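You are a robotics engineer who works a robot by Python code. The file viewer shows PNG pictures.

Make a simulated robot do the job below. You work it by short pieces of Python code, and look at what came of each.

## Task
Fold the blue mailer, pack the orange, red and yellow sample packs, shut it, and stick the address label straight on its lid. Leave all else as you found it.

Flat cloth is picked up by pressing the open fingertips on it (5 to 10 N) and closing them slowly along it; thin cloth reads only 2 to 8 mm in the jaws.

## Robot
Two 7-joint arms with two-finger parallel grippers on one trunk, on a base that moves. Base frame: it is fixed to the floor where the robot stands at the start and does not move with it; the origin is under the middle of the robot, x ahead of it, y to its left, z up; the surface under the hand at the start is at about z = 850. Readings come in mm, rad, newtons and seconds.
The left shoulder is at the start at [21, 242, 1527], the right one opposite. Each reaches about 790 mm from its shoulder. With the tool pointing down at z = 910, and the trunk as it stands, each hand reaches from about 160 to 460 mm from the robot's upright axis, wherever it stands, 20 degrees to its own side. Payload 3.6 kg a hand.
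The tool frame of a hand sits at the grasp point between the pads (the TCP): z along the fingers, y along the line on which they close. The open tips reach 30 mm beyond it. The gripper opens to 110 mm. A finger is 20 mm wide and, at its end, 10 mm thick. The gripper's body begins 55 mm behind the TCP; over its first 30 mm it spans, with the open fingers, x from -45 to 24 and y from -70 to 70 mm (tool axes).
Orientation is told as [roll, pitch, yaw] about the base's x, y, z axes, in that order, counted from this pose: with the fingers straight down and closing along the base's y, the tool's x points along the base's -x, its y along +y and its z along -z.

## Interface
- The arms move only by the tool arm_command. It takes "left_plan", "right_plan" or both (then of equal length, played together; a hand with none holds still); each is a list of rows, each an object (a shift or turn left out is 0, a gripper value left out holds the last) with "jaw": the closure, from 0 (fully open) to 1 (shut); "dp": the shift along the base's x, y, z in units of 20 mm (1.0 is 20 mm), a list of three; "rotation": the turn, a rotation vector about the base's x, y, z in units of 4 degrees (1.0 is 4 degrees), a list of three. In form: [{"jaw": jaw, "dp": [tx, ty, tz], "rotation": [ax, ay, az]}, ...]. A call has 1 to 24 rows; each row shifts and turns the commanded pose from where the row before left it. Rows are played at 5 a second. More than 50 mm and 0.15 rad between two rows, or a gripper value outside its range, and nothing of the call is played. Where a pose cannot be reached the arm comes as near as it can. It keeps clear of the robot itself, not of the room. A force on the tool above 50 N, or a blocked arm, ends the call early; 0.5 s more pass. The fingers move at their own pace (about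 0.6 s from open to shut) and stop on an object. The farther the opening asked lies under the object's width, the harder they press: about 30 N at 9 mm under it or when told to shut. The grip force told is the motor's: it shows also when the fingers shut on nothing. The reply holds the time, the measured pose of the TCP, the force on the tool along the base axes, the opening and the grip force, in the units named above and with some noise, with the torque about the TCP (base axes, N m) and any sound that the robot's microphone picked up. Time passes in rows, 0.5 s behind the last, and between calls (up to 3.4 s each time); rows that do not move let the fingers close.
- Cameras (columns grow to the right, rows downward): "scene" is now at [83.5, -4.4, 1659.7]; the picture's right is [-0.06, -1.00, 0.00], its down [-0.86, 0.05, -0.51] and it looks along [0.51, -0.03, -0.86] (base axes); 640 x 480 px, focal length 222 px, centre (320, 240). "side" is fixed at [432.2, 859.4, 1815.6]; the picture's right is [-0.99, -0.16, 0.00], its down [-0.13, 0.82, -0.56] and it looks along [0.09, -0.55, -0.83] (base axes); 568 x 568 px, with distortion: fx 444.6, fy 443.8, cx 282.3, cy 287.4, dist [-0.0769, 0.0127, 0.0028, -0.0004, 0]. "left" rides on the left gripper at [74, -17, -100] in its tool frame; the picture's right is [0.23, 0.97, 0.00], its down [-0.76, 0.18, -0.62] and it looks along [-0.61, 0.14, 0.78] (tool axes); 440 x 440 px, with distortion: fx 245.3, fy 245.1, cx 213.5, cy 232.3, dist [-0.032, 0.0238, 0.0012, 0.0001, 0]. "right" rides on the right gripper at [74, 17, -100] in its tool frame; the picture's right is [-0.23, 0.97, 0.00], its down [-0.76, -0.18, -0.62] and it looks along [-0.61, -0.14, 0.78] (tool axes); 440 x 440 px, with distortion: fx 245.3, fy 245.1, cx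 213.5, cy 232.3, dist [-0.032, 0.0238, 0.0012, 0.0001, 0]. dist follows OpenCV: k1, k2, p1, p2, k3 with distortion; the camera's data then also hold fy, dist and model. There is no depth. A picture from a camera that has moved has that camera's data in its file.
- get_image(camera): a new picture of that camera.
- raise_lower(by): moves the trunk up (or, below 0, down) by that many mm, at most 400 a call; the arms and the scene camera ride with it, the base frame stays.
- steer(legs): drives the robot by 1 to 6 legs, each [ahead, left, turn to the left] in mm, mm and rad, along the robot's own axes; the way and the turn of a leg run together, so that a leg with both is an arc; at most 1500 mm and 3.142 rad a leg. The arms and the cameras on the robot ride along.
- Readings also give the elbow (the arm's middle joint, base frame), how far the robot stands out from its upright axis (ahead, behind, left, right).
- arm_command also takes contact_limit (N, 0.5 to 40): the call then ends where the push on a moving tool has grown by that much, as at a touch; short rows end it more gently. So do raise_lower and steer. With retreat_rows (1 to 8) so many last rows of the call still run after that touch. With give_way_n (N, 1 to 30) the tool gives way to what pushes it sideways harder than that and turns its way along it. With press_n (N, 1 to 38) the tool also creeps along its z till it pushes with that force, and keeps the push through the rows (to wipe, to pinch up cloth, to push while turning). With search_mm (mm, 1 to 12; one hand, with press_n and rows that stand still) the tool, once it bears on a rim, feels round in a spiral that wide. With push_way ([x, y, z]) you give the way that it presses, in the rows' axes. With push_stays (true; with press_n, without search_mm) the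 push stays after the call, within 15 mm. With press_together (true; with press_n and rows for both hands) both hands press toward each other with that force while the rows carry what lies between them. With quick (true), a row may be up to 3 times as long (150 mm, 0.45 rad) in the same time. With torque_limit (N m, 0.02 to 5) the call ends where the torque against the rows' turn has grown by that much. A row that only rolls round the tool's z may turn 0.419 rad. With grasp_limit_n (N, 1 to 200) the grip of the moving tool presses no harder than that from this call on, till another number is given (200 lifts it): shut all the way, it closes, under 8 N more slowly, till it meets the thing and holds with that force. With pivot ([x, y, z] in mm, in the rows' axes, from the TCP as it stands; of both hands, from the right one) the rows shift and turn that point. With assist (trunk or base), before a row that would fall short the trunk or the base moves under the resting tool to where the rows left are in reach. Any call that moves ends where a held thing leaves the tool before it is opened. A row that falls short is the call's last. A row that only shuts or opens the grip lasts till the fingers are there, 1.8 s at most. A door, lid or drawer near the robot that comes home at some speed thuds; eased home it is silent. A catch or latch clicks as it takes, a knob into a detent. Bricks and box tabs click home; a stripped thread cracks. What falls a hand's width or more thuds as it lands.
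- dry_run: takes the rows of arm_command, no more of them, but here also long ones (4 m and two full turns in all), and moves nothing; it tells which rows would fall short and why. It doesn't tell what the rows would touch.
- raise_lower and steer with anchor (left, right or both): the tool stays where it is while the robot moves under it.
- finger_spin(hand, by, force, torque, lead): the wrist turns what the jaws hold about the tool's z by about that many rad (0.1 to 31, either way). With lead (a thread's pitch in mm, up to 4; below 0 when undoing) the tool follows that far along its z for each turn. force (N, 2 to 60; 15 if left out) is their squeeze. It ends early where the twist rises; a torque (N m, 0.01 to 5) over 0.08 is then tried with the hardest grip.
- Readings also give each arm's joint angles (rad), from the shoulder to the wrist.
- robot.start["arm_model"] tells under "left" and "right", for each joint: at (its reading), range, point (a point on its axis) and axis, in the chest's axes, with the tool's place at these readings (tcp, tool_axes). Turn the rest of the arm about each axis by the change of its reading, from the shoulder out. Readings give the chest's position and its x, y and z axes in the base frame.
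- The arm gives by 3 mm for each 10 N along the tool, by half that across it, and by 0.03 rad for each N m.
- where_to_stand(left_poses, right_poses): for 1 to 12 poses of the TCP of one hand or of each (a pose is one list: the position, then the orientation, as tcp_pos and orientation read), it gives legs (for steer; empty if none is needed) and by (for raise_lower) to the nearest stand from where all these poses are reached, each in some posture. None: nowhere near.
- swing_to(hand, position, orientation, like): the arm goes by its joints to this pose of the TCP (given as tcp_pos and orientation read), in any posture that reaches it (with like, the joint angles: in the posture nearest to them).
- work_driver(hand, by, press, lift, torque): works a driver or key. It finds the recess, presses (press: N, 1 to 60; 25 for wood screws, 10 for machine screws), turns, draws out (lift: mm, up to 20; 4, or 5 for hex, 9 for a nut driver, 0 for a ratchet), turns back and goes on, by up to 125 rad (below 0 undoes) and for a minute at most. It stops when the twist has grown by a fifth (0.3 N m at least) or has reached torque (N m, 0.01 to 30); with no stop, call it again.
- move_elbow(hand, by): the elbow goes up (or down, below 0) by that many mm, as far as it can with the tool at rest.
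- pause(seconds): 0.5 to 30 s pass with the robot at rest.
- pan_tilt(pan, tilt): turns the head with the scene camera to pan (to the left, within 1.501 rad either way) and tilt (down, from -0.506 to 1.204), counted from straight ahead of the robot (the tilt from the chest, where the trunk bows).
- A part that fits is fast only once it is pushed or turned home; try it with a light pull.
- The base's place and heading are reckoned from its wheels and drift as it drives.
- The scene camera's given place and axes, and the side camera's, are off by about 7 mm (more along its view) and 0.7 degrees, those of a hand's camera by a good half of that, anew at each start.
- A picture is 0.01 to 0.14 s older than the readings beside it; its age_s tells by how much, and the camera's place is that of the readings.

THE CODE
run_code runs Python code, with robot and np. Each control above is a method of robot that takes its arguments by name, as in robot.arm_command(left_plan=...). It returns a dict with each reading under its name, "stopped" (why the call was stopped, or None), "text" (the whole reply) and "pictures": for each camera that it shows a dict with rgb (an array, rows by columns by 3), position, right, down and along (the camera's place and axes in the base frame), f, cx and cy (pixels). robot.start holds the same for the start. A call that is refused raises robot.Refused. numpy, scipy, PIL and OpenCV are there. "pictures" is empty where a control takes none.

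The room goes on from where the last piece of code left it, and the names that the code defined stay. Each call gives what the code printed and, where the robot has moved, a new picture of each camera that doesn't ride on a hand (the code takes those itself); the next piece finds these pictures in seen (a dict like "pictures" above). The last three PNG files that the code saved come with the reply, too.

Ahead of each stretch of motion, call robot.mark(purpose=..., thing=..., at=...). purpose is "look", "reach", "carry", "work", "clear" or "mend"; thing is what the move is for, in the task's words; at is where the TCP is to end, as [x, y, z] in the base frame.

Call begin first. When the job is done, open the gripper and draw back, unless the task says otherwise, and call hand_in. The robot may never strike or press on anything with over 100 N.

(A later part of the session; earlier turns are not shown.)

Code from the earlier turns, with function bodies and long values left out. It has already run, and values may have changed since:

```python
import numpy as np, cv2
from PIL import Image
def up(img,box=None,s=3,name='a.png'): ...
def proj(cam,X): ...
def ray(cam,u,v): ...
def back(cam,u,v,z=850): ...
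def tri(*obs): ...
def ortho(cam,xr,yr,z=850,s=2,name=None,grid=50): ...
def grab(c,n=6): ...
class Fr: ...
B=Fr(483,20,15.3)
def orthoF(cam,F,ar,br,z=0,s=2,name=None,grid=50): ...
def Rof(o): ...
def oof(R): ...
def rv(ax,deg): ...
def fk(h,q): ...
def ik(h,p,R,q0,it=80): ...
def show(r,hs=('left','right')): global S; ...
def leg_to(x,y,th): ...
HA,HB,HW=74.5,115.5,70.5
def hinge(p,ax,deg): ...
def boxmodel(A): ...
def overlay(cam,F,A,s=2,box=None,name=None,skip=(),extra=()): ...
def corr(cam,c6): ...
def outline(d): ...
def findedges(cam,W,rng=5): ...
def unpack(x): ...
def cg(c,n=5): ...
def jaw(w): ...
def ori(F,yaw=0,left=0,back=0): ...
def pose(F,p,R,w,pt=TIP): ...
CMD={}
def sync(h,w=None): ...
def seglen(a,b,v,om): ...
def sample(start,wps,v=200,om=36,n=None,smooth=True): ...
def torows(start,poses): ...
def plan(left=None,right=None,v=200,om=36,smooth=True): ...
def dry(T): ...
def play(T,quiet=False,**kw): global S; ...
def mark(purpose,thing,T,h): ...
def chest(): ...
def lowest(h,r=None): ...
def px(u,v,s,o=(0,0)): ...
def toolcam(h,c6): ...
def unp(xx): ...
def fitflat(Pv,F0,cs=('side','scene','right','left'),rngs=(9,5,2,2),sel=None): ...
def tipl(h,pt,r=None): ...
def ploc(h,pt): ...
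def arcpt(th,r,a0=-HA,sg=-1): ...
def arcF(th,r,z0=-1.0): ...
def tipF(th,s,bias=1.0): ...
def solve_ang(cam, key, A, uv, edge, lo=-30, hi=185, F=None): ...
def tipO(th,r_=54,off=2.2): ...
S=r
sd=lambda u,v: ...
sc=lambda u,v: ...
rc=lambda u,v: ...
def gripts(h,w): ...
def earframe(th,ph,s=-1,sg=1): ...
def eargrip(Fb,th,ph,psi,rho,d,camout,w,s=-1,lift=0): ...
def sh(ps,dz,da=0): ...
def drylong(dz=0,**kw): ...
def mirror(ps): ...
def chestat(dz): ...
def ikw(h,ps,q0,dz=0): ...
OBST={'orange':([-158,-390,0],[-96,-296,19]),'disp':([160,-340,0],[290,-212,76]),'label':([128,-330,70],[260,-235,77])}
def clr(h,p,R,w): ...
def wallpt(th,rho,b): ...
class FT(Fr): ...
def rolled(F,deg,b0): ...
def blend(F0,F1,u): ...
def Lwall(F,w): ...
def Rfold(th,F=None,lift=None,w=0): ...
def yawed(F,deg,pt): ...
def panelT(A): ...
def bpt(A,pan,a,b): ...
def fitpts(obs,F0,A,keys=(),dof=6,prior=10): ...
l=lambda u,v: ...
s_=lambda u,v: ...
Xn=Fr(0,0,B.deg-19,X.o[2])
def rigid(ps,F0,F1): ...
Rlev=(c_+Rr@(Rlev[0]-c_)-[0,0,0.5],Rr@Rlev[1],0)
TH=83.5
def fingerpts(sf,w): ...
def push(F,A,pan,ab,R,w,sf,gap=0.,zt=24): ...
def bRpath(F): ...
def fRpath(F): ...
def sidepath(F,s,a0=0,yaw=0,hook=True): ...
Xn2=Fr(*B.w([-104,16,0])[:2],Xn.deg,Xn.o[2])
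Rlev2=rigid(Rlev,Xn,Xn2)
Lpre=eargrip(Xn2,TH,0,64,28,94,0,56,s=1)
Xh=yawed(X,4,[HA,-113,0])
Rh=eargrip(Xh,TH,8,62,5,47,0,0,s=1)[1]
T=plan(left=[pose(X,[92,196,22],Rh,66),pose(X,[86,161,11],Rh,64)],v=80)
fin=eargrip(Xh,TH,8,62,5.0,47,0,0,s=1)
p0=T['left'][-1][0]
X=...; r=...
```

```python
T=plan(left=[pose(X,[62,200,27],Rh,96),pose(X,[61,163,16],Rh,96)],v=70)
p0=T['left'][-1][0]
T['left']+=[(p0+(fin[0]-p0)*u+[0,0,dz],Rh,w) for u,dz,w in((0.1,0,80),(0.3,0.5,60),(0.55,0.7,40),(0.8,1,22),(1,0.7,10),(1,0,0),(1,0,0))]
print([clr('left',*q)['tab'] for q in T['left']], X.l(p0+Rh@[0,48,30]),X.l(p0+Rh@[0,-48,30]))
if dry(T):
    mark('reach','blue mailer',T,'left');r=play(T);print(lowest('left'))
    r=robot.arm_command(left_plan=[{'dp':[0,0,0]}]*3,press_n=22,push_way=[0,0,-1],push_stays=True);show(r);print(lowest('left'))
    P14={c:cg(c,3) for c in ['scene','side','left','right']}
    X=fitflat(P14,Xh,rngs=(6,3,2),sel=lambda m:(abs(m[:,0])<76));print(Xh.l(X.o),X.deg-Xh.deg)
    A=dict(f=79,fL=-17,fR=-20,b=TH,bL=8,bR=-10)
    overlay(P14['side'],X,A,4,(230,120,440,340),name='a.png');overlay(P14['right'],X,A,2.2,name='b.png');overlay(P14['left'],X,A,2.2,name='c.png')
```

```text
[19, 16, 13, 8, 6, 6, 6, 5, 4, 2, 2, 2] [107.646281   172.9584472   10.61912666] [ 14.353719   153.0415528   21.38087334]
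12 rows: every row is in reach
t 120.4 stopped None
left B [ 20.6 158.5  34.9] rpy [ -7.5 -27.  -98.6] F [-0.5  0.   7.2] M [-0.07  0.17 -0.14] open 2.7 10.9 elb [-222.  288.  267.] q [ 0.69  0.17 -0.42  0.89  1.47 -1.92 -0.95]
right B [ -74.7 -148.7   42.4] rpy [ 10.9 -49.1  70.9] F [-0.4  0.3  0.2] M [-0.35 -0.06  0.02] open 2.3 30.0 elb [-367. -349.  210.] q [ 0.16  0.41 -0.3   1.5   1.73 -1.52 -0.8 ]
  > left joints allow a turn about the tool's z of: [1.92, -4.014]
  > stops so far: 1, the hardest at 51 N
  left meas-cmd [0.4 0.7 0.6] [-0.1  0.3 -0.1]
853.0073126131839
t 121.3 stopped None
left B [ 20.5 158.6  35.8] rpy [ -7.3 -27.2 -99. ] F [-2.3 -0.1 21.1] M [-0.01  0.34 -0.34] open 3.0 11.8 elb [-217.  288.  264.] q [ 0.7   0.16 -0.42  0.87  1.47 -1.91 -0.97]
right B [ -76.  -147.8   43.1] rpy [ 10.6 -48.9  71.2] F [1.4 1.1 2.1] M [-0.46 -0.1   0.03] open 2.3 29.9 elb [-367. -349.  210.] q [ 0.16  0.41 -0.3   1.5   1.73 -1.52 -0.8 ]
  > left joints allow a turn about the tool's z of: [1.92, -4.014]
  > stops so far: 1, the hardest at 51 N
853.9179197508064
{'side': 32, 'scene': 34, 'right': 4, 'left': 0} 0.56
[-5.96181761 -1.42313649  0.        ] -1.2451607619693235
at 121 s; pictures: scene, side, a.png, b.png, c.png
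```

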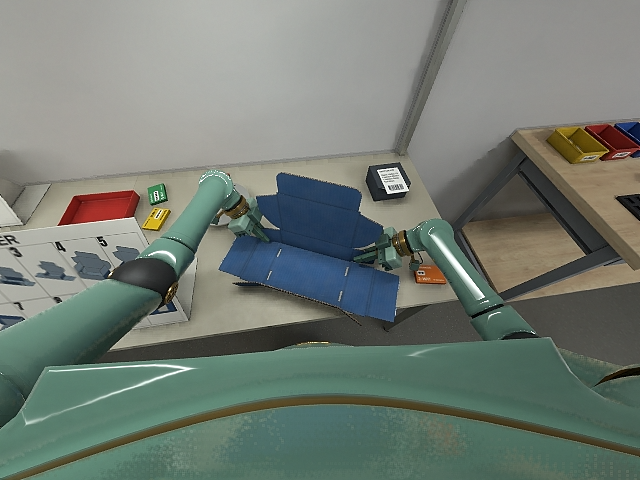

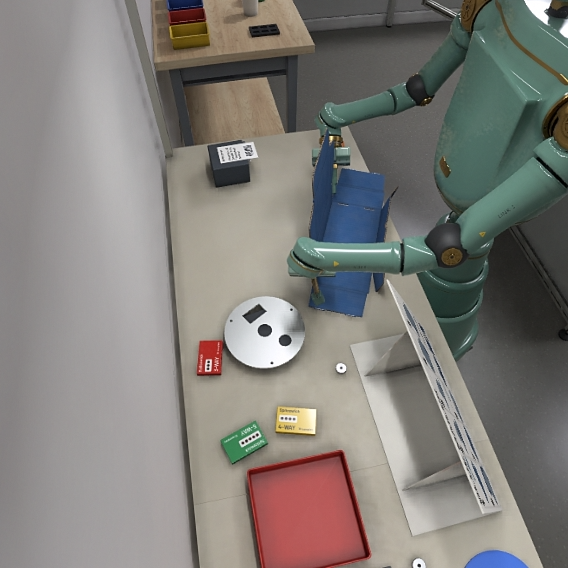

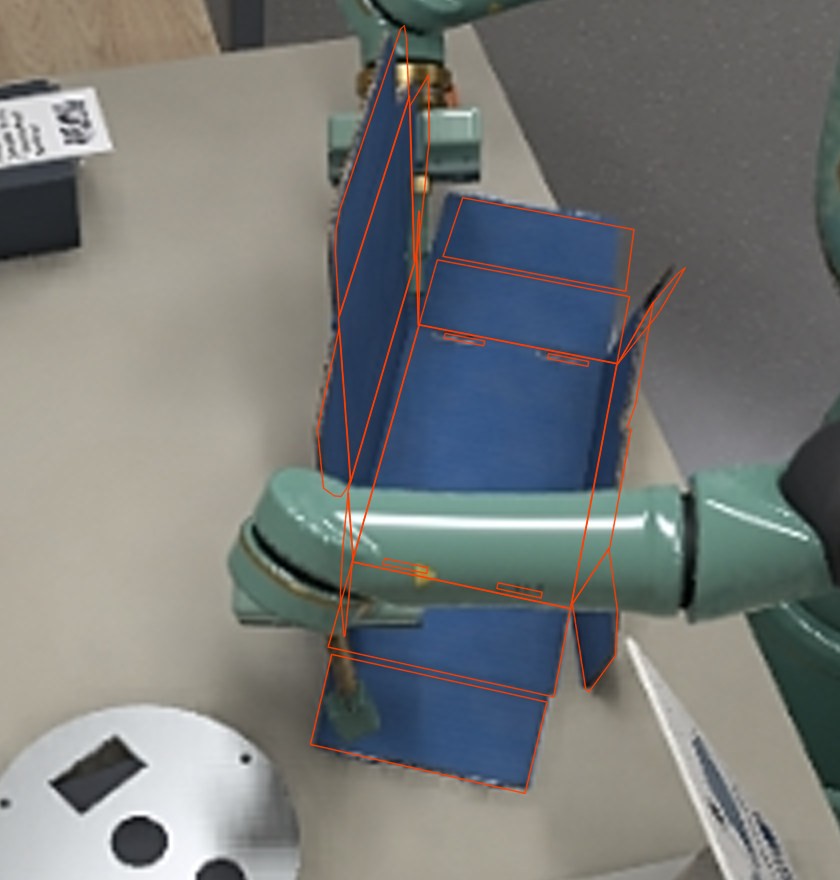

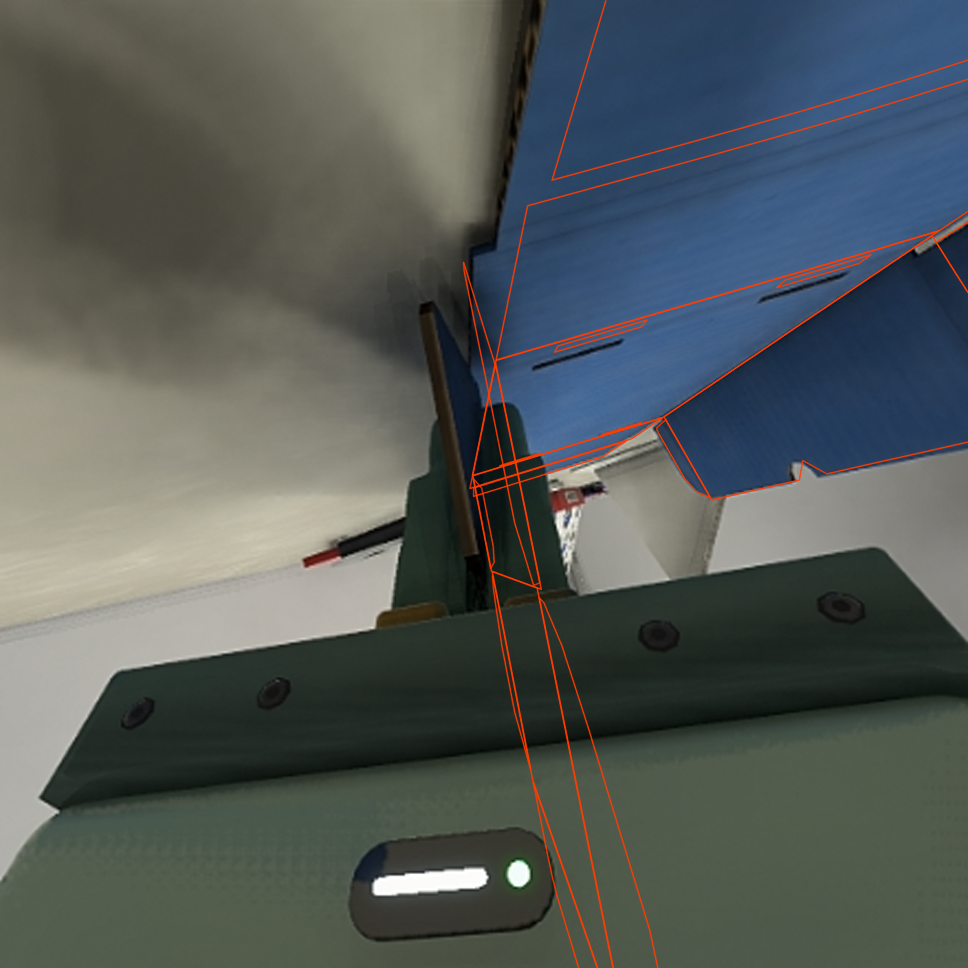

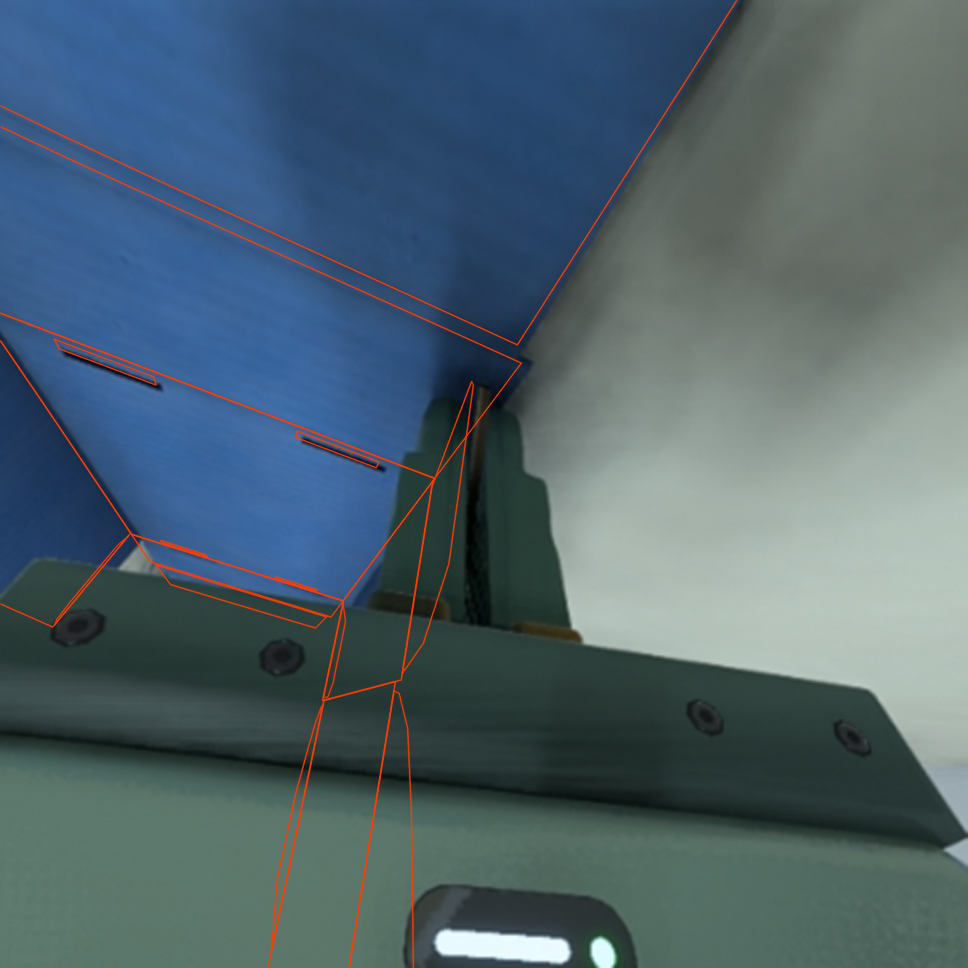

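```python
r=robot.arm_command(left_plan=[{'jaw':1.0,'dp':[0,0,0]}]*2,press_n=22,push_way=[0,0,-1],push_stays=True);show(r,('left',))
A=dict(f=79,fL=-17,fR=-20,b=TH,bL=8,bR=-10)
q0=push(Xh,{**A,'bR':-12},'bR',(HA+28,-113-38),ori(Xh,95,left=-45,back=-6),34,-1,gap=6)
T=plan(right=[q0],v=60,om=25);T['right']=[(CMD['right'][0],CMD['right'][1],16)]+[(p,R,max(w,24)) for p,R,w in T['right']]
print([clr('right',*q)['orange'] for q in T['right']])
if dry(T):
    mark('reach','blue mailer',T,'right');r=play(T)
    P14={c:cg(c,3) for c in ['scene','side','left','right']}
    overlay(P14['side'],Xh,A,4,(230,120,440,340),name='a.png');overlay(P14['right'],Xh,A,2.2,name='b.png');overlay(P14['left'],Xh,A,2.2,name='c.png')
```

```text
t 121.8 stopped None
left B [ 20.6 158.6  35.8] rpy [ -7.4 -27.2 -98.8] F [-2.2  1.  19.8] M [ 0.02  0.31 -0.27] open 3.0 12.0 elb [-221.  288.  267.] q [ 0.7   0.16 -0.42  0.87  1.47 -1.91 -0.97]
  > left joints allow a turn about the tool's z of: [1.92, -4.014]
  > stops so far: 1, the hardest at 51 N
[19, 16, 18, 20]
4 rows: every row is in reach
t 123.9 stopped None
left B [ 22.  158.3  34.8] rpy [ -7.  -27.8 -99.1] F [-2.4  3.6 21. ] M [-0.37  0.2  -0.24] open 2.7 12.1 elb [-219.  291.  261.] q [ 0.7   0.16 -0.41  0.86  1.47 -1.9  -0.98]
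right B [ -85.2 -166.1   46.2] rpy [  0.9 -45.6  77.3] F [-0.3  0.3  0.1] M [-0.01  0.01  0.  ] open 34.2 0.1 elb [-394. -361.  211.] q [ 0.08  0.45 -0.26  1.63  1.61 -1.46 -0.82]
  > right joints allow a turn about the tool's z of: [3.84, -2.094]
  > stops so far: 1, the hardest at 51 N
  right meas-cmd [-1.5  0.1  1.8] [ 0.3 -0.1  0.2]
at 124 s; pictures: scene, side, a.png, b.png, c.png
```

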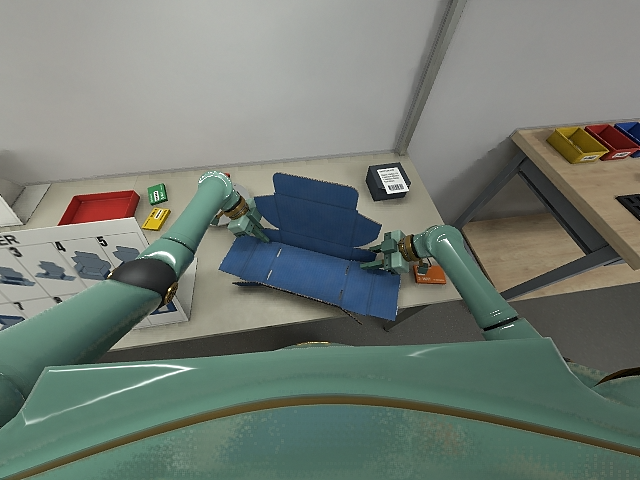

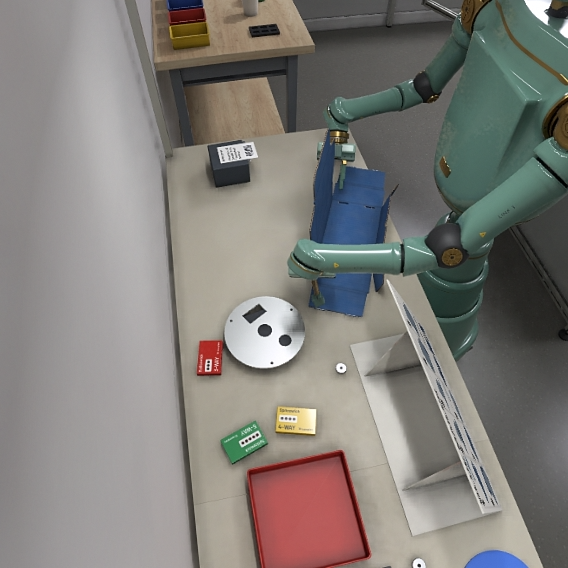

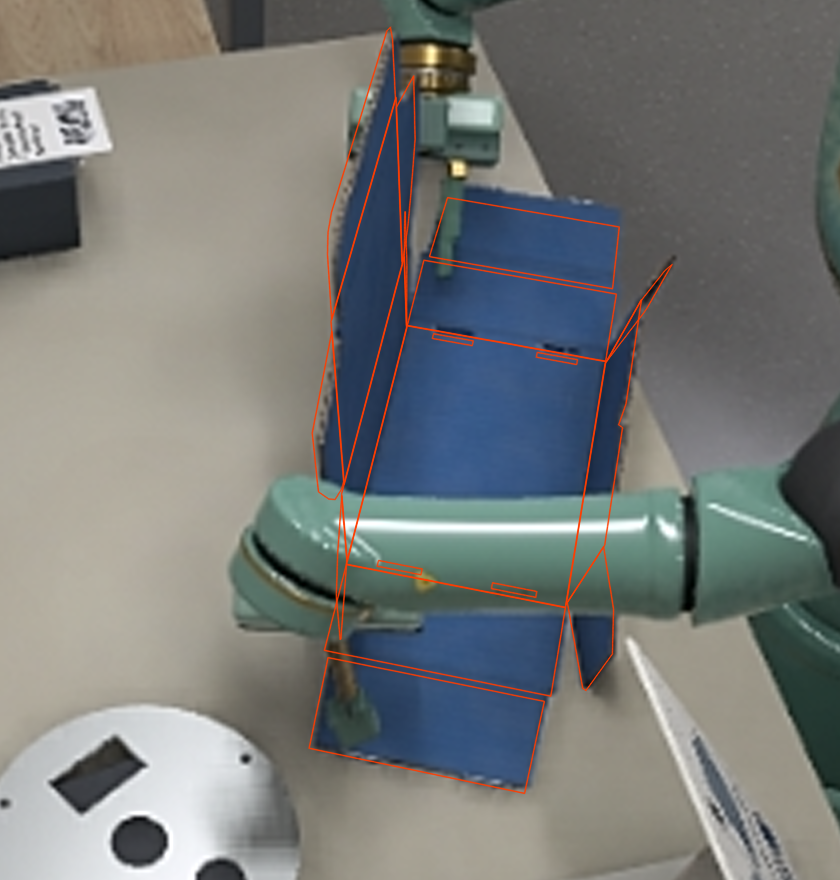

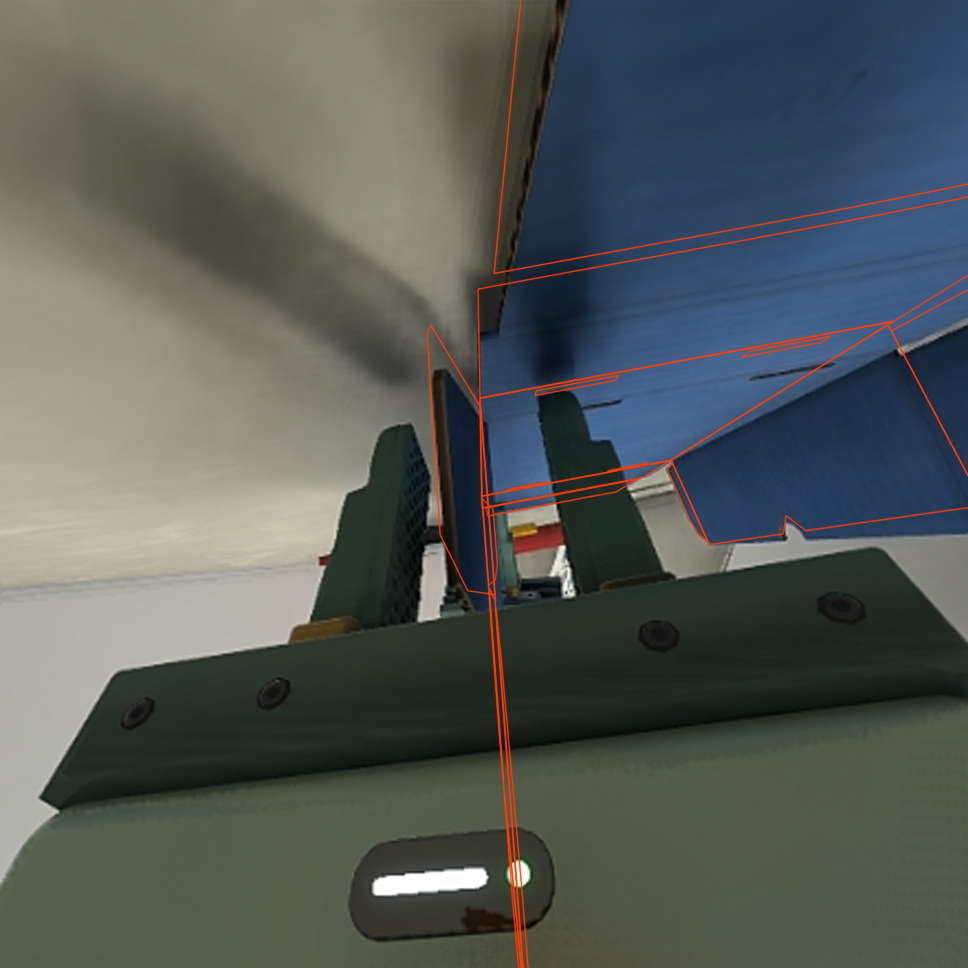

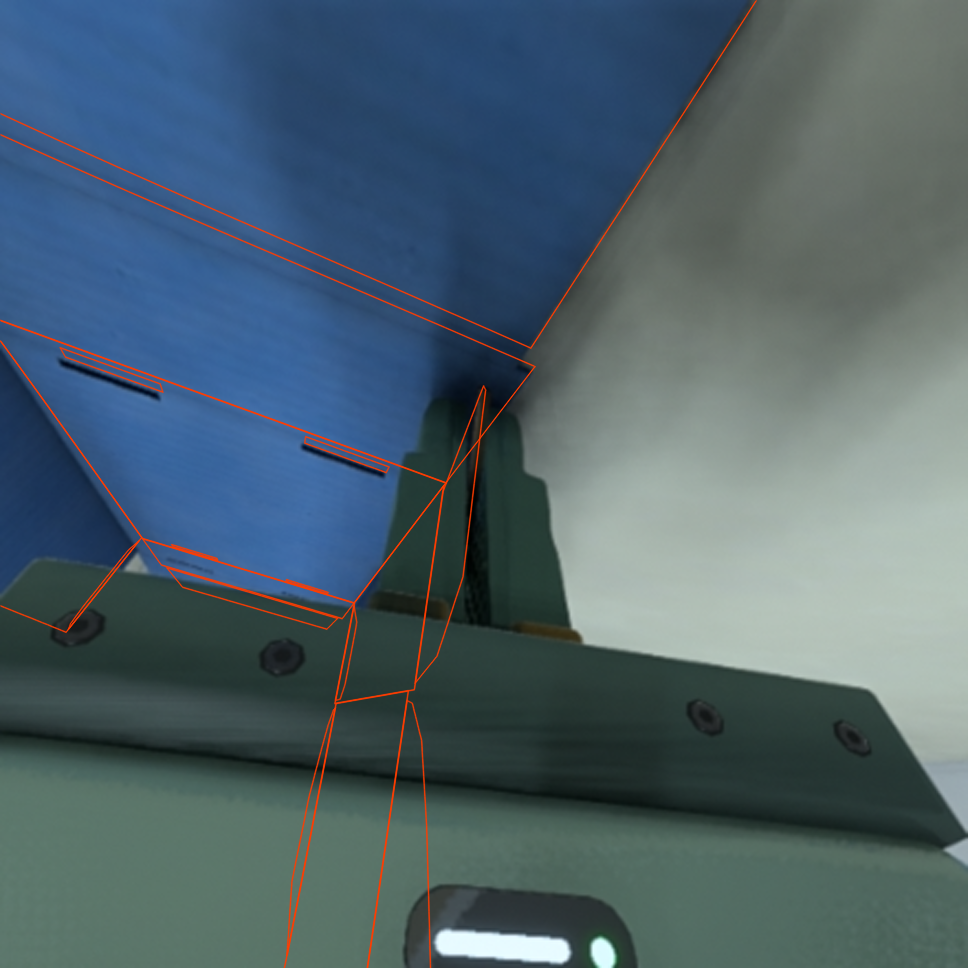

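```python
print(OBST)
P={c:cg(c) for c in ('scene','side','left','right')}
a=overlay(P['scene'],Xh,A,s=4,box=(200,160,440,360));b=overlay(P['side'],Xh,A,s=4,box=(200,80,440,280))
Image.fromarray(np.vstack([a,b])).save('a.png')
Image.fromarray(np.hstack([cv2.resize(P[c]['rgb'],None,fx=2,fy=2,interpolation=cv2.INTER_CUBIC) for c in ('left','right')])).save('b.png')
Image.fromarray(np.hstack([cv2.resize(P['scene']['rgb'],None,fx=1.6,fy=1.6,interpolation=cv2.INTER_CUBIC),cv2.resize(P['side']['rgb'],(768,768),interpolation=cv2.INTER_CUBIC)])).save('c.png')
```

```text
{'orange': ([-158, -390, 0], [-96, -296, 19]), 'disp': ([160, -340, 0], [290, -212, 76]), 'label': ([128, -330, 70], [260, -235, 77]), 'disc': ([72, 212, 0], [268, 408, 45])}
at 124 s; pictures: a.png, b.png, c.png
```

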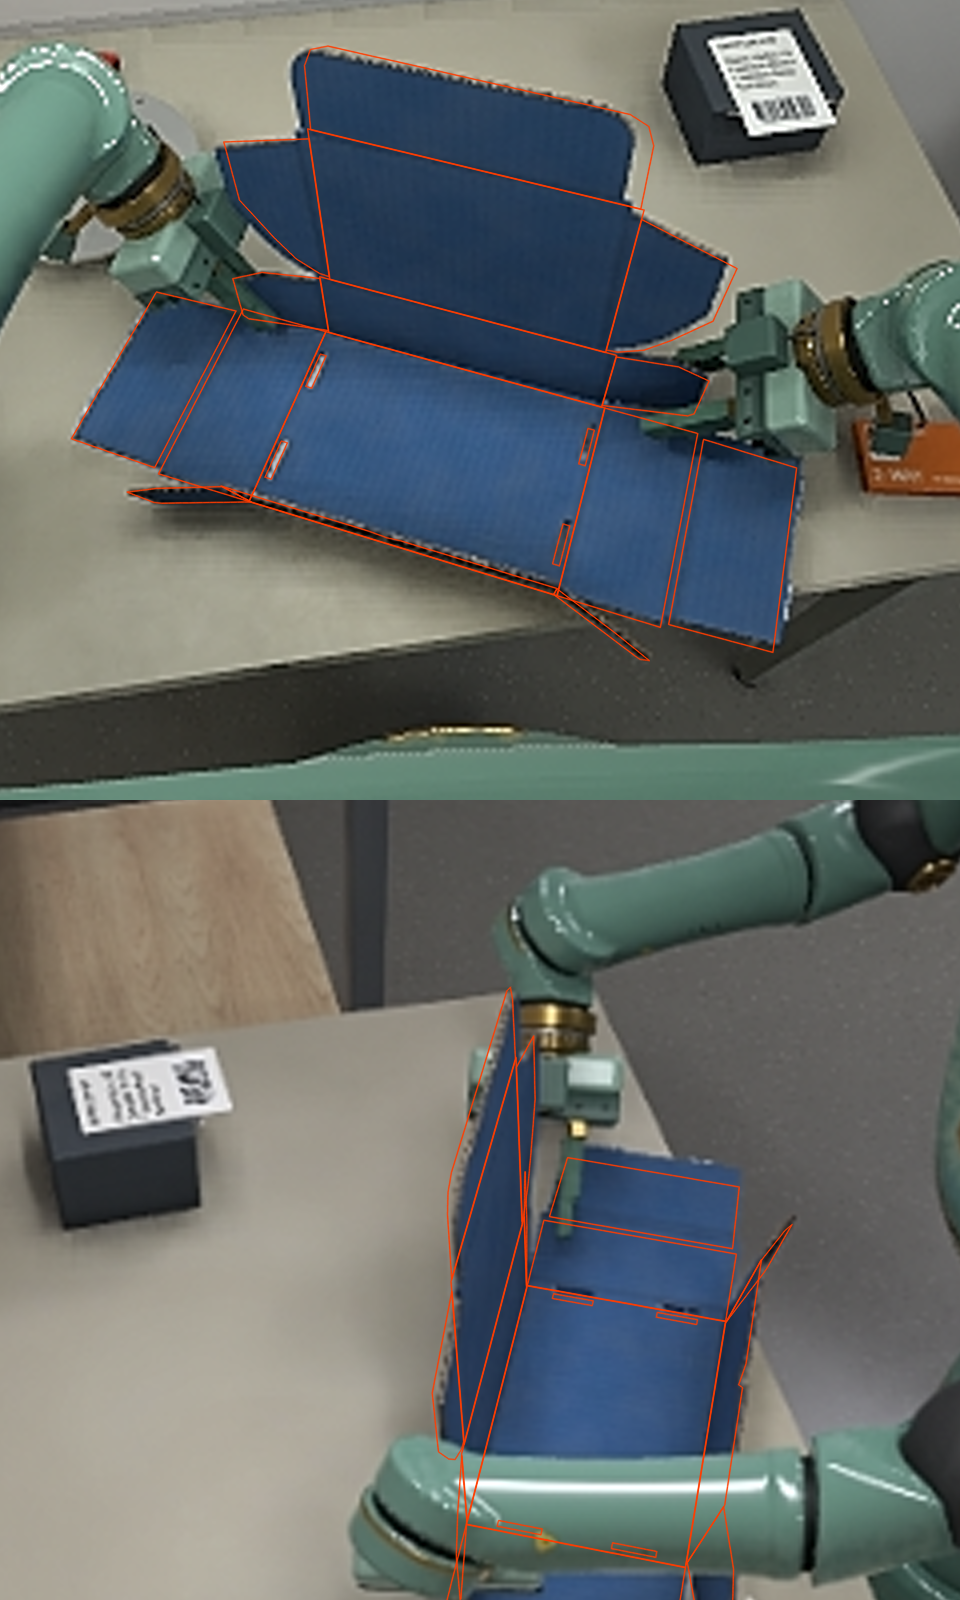

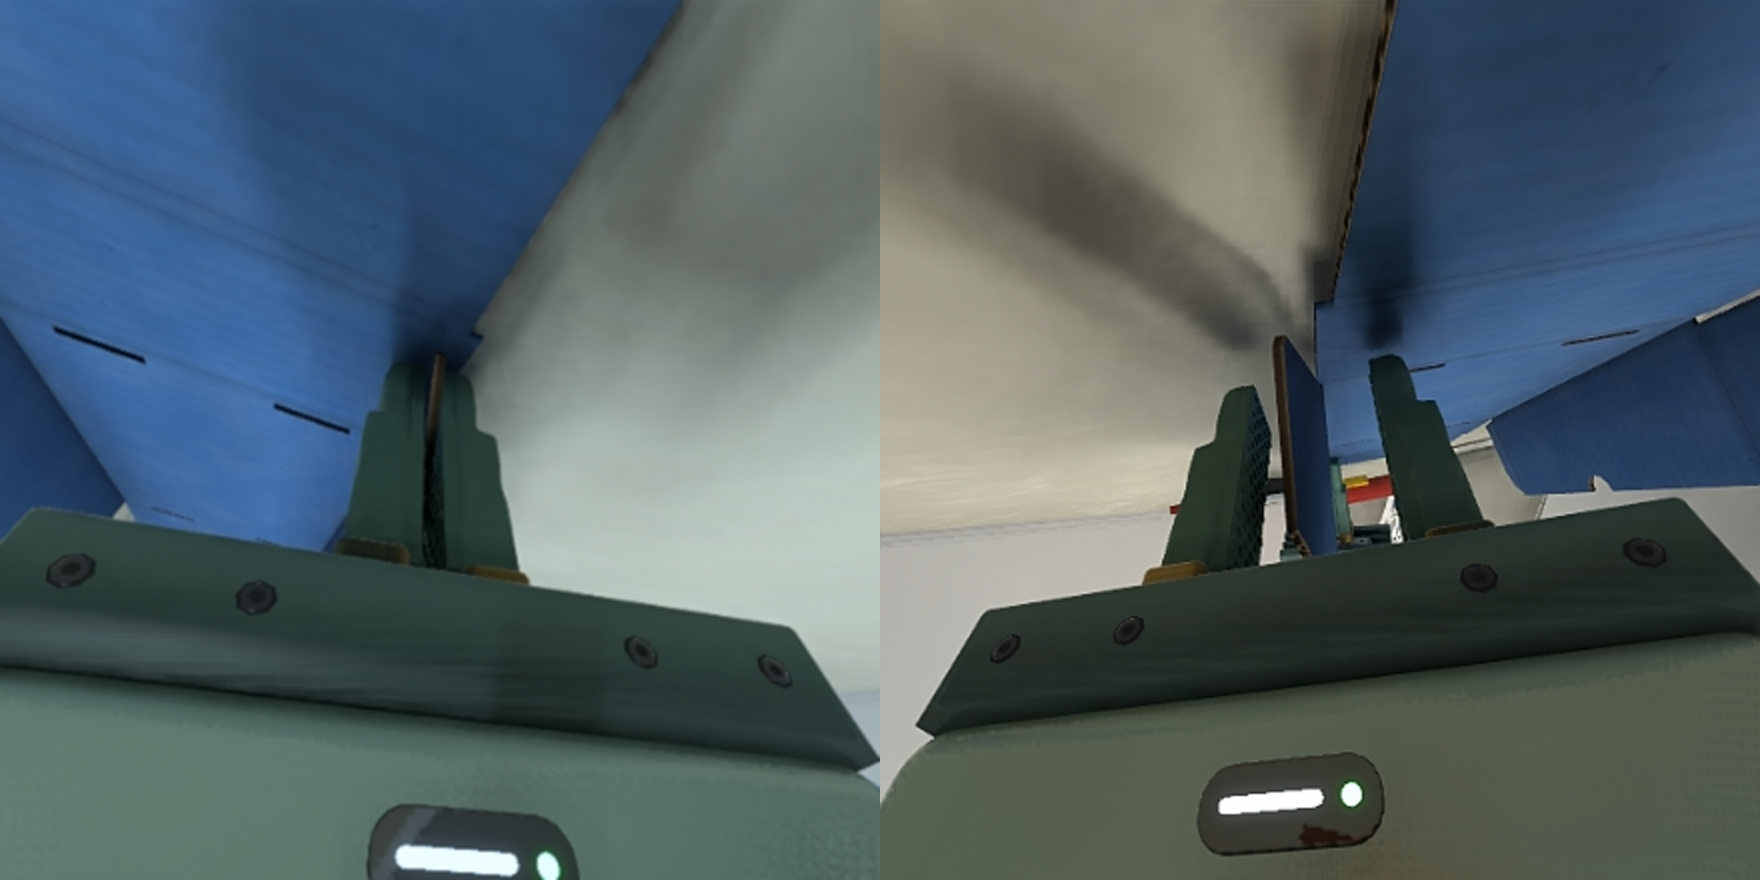

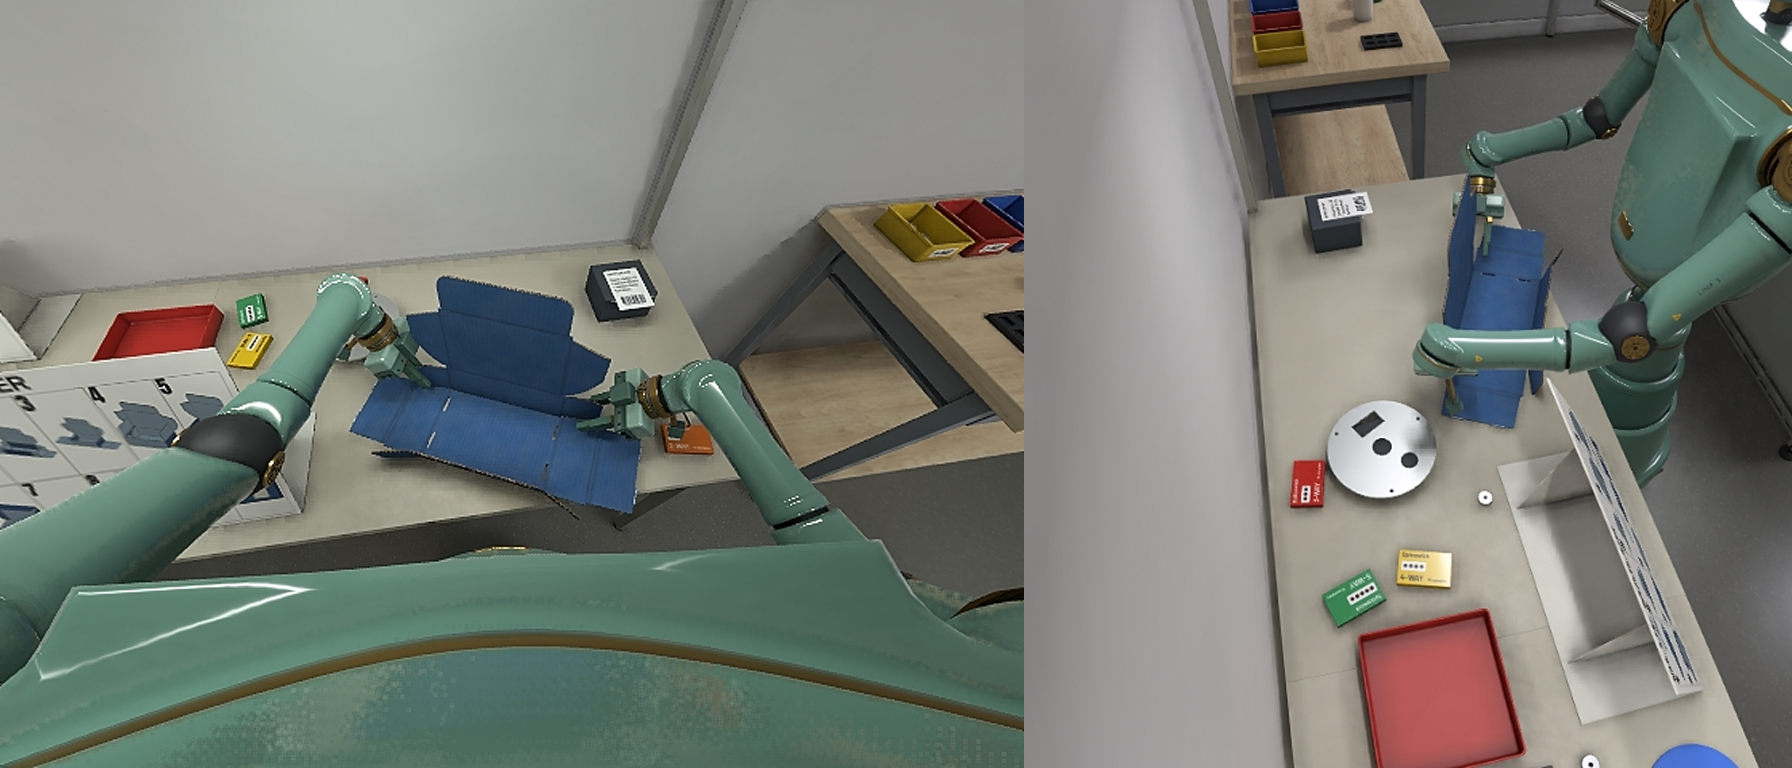

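```python
up(P['scene']['rgb'],(200,160,440,360),5,'a.png')
up(P['side']['rgb'],(290,110,420,330),6,'b.png')
for k in ('up1','up2'):
    if k in globals(): 
        p,R,w=globals()[k];print(k,np.round(Xh.l(p),1),np.round(np.degrees(oof(Xh.R.T@R)),1),w)
```

```text
up1 [  3.9 -79.8 119.2] [-12.  -5.  91.] 24
up2 [-100.8 -180.2  117.7] [ -5. -22.  91.] 6
at 124 s; pictures: a.png, b.png
```

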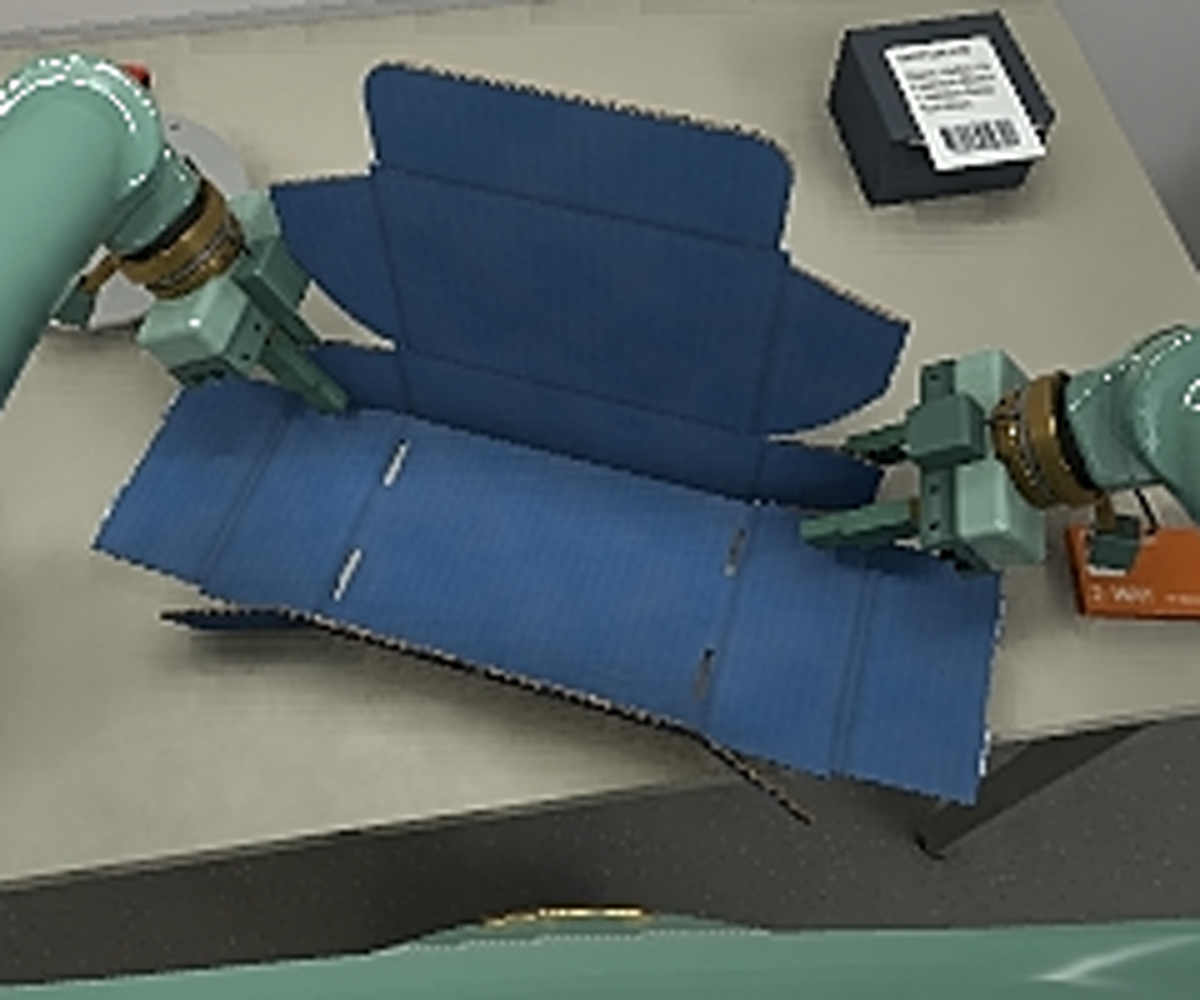

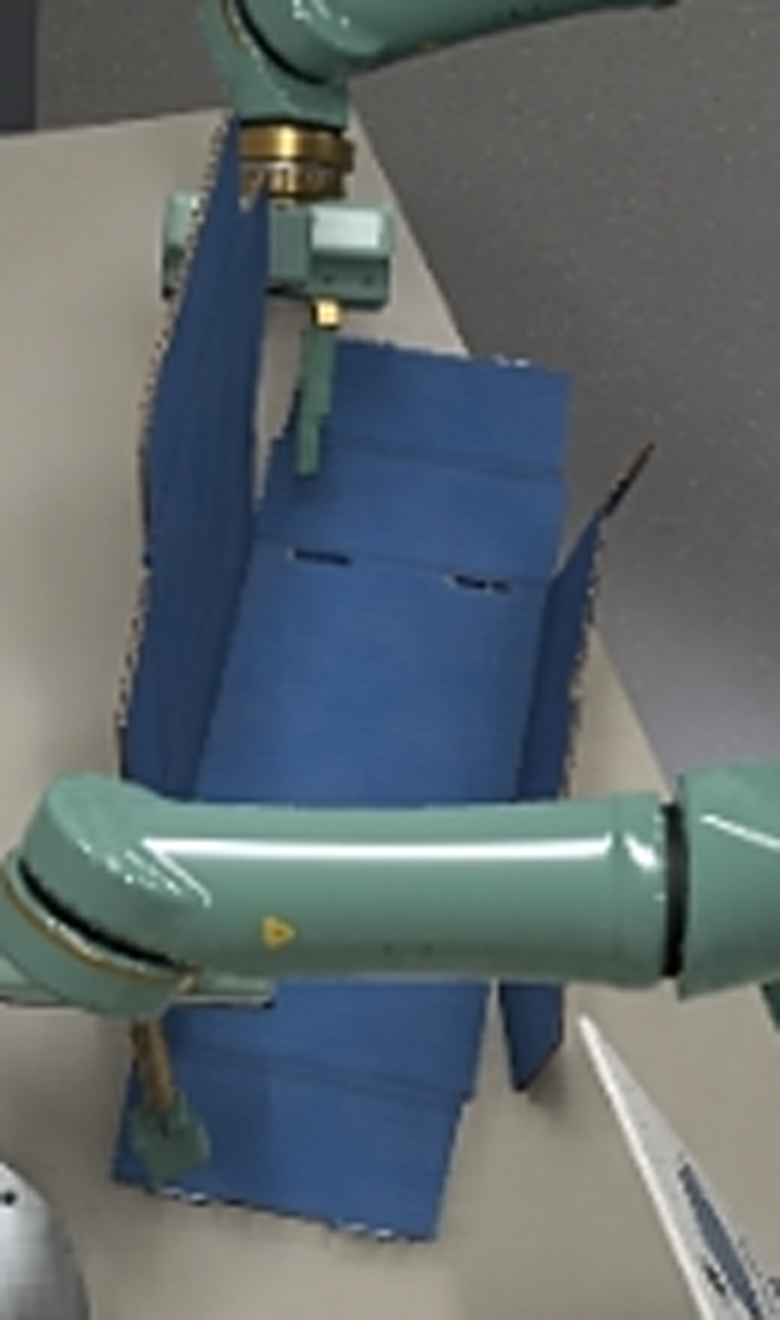

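```python
sc_=P['scene'];sd_=P['side']
o1=(200,160);o2=(290,110)
obs=[(sc_,('floor',39,109.5),px(396,464,5,o1)),(sc_,('floor',-39,109.5),px(348,574,5,o1)),(sc_,('floor',39,-109.5),px(736,552,5,o1)),(sc_,('floor',-39,-109.5),px(705,672,5,o1)),
(sc_,('iL',-68.5,262.3),px(93,546,5,o1)),(sc_,('iR',-68.5,-262.3),px(974,803,5,o1)),(sc_,('iR',68.5,-262.3),px(1002,572,5,o1)),
(sc_,('dL',261,167),px(271,187,5,o1)),(sc_,('dR',261,-167),px(908,324,5,o1)),(sc_,('lid',290,105),px(374,166,5,o1)),(sc_,('lid',290,-105),px(782,252,5,o1)),
(sd_,('floor',39,-109.5),px(321,556,6,o2)),(sd_,('floor',-39,-109.5),px(481,583,6,o2)),(sd_,('iR',-68.5,-262.3),px(572,372,6,o2)),(sd_,('iL',-68.5,262.3),px(435,1240,6,o2)),(sd_,('iL',68.5,262.3),px(112,1180,6,o2)),
(sd_,('fR',-80,-183),px(655,445,6,o2)),(sc_,('fR',-80,-183),px(811,822,5,o1))]
F1,A1=fitpts(obs,Xh,A,keys=('b','oL','oR','fR'))
a=overlay(P['scene'],F1,A1,s=4,box=(200,160,440,360));b=overlay(P['side'],F1,A1,s=4,box=(200,80,440,340))
Image.fromarray(np.vstack([a,b])).save('a.png')
Image.fromarray(np.hstack([overlay(P[c],F1,A1,s=2) for c in ('left','right')])).save('b.png')
show(S)
```

```text
fit [-0.4 -1.8  0.3  5.3 -2.7  4.6] {'b': 88.1, 'oL': 2.5, 'oR': -1.2, 'fR': -23.1} res [ 0.2  0.7 -0.3  0.1  0.2  0.3  0.3  0.2 -0.8  0.4  0.9  0.5 -0.2  1.1 -0.3  0.1  0.2 -0.5 -1.1  0.1  1.1 -0.1 -0.1 -0.  -0.4 -1.4  0.2 -0.5 -0.4 -0.5 -0.6  0.7 -5.2  7.4 -0.9 -0.2]
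t 123.9 stopped None
left B [ 22.  158.3  34.8] rpy [ -7.  -27.8 -99.1] F [-2.4  3.6 21. ] M [-0.37  0.2  -0.24] open 2.7 12.1 elb [-219.  291.  261.] q [ 0.7   0.16 -0.41  0.86  1.47 -1.9  -0.98]
right B [ -85.2 -166.1   46.2] rpy [  0.9 -45.6  77.3] F [-0.3  0.3  0.1] M [-0.01  0.01  0.  ] open 34.2 0.1 elb [-394. -361.  211.] q [ 0.08  0.45 -0.26  1.63  1.61 -1.46 -0.82]
  > right joints allow a turn about the tool's z of: [3.84, -2.094]
  > stops so far: 1, the hardest at 51 N
at 124 s; pictures: a.png, b.png
```

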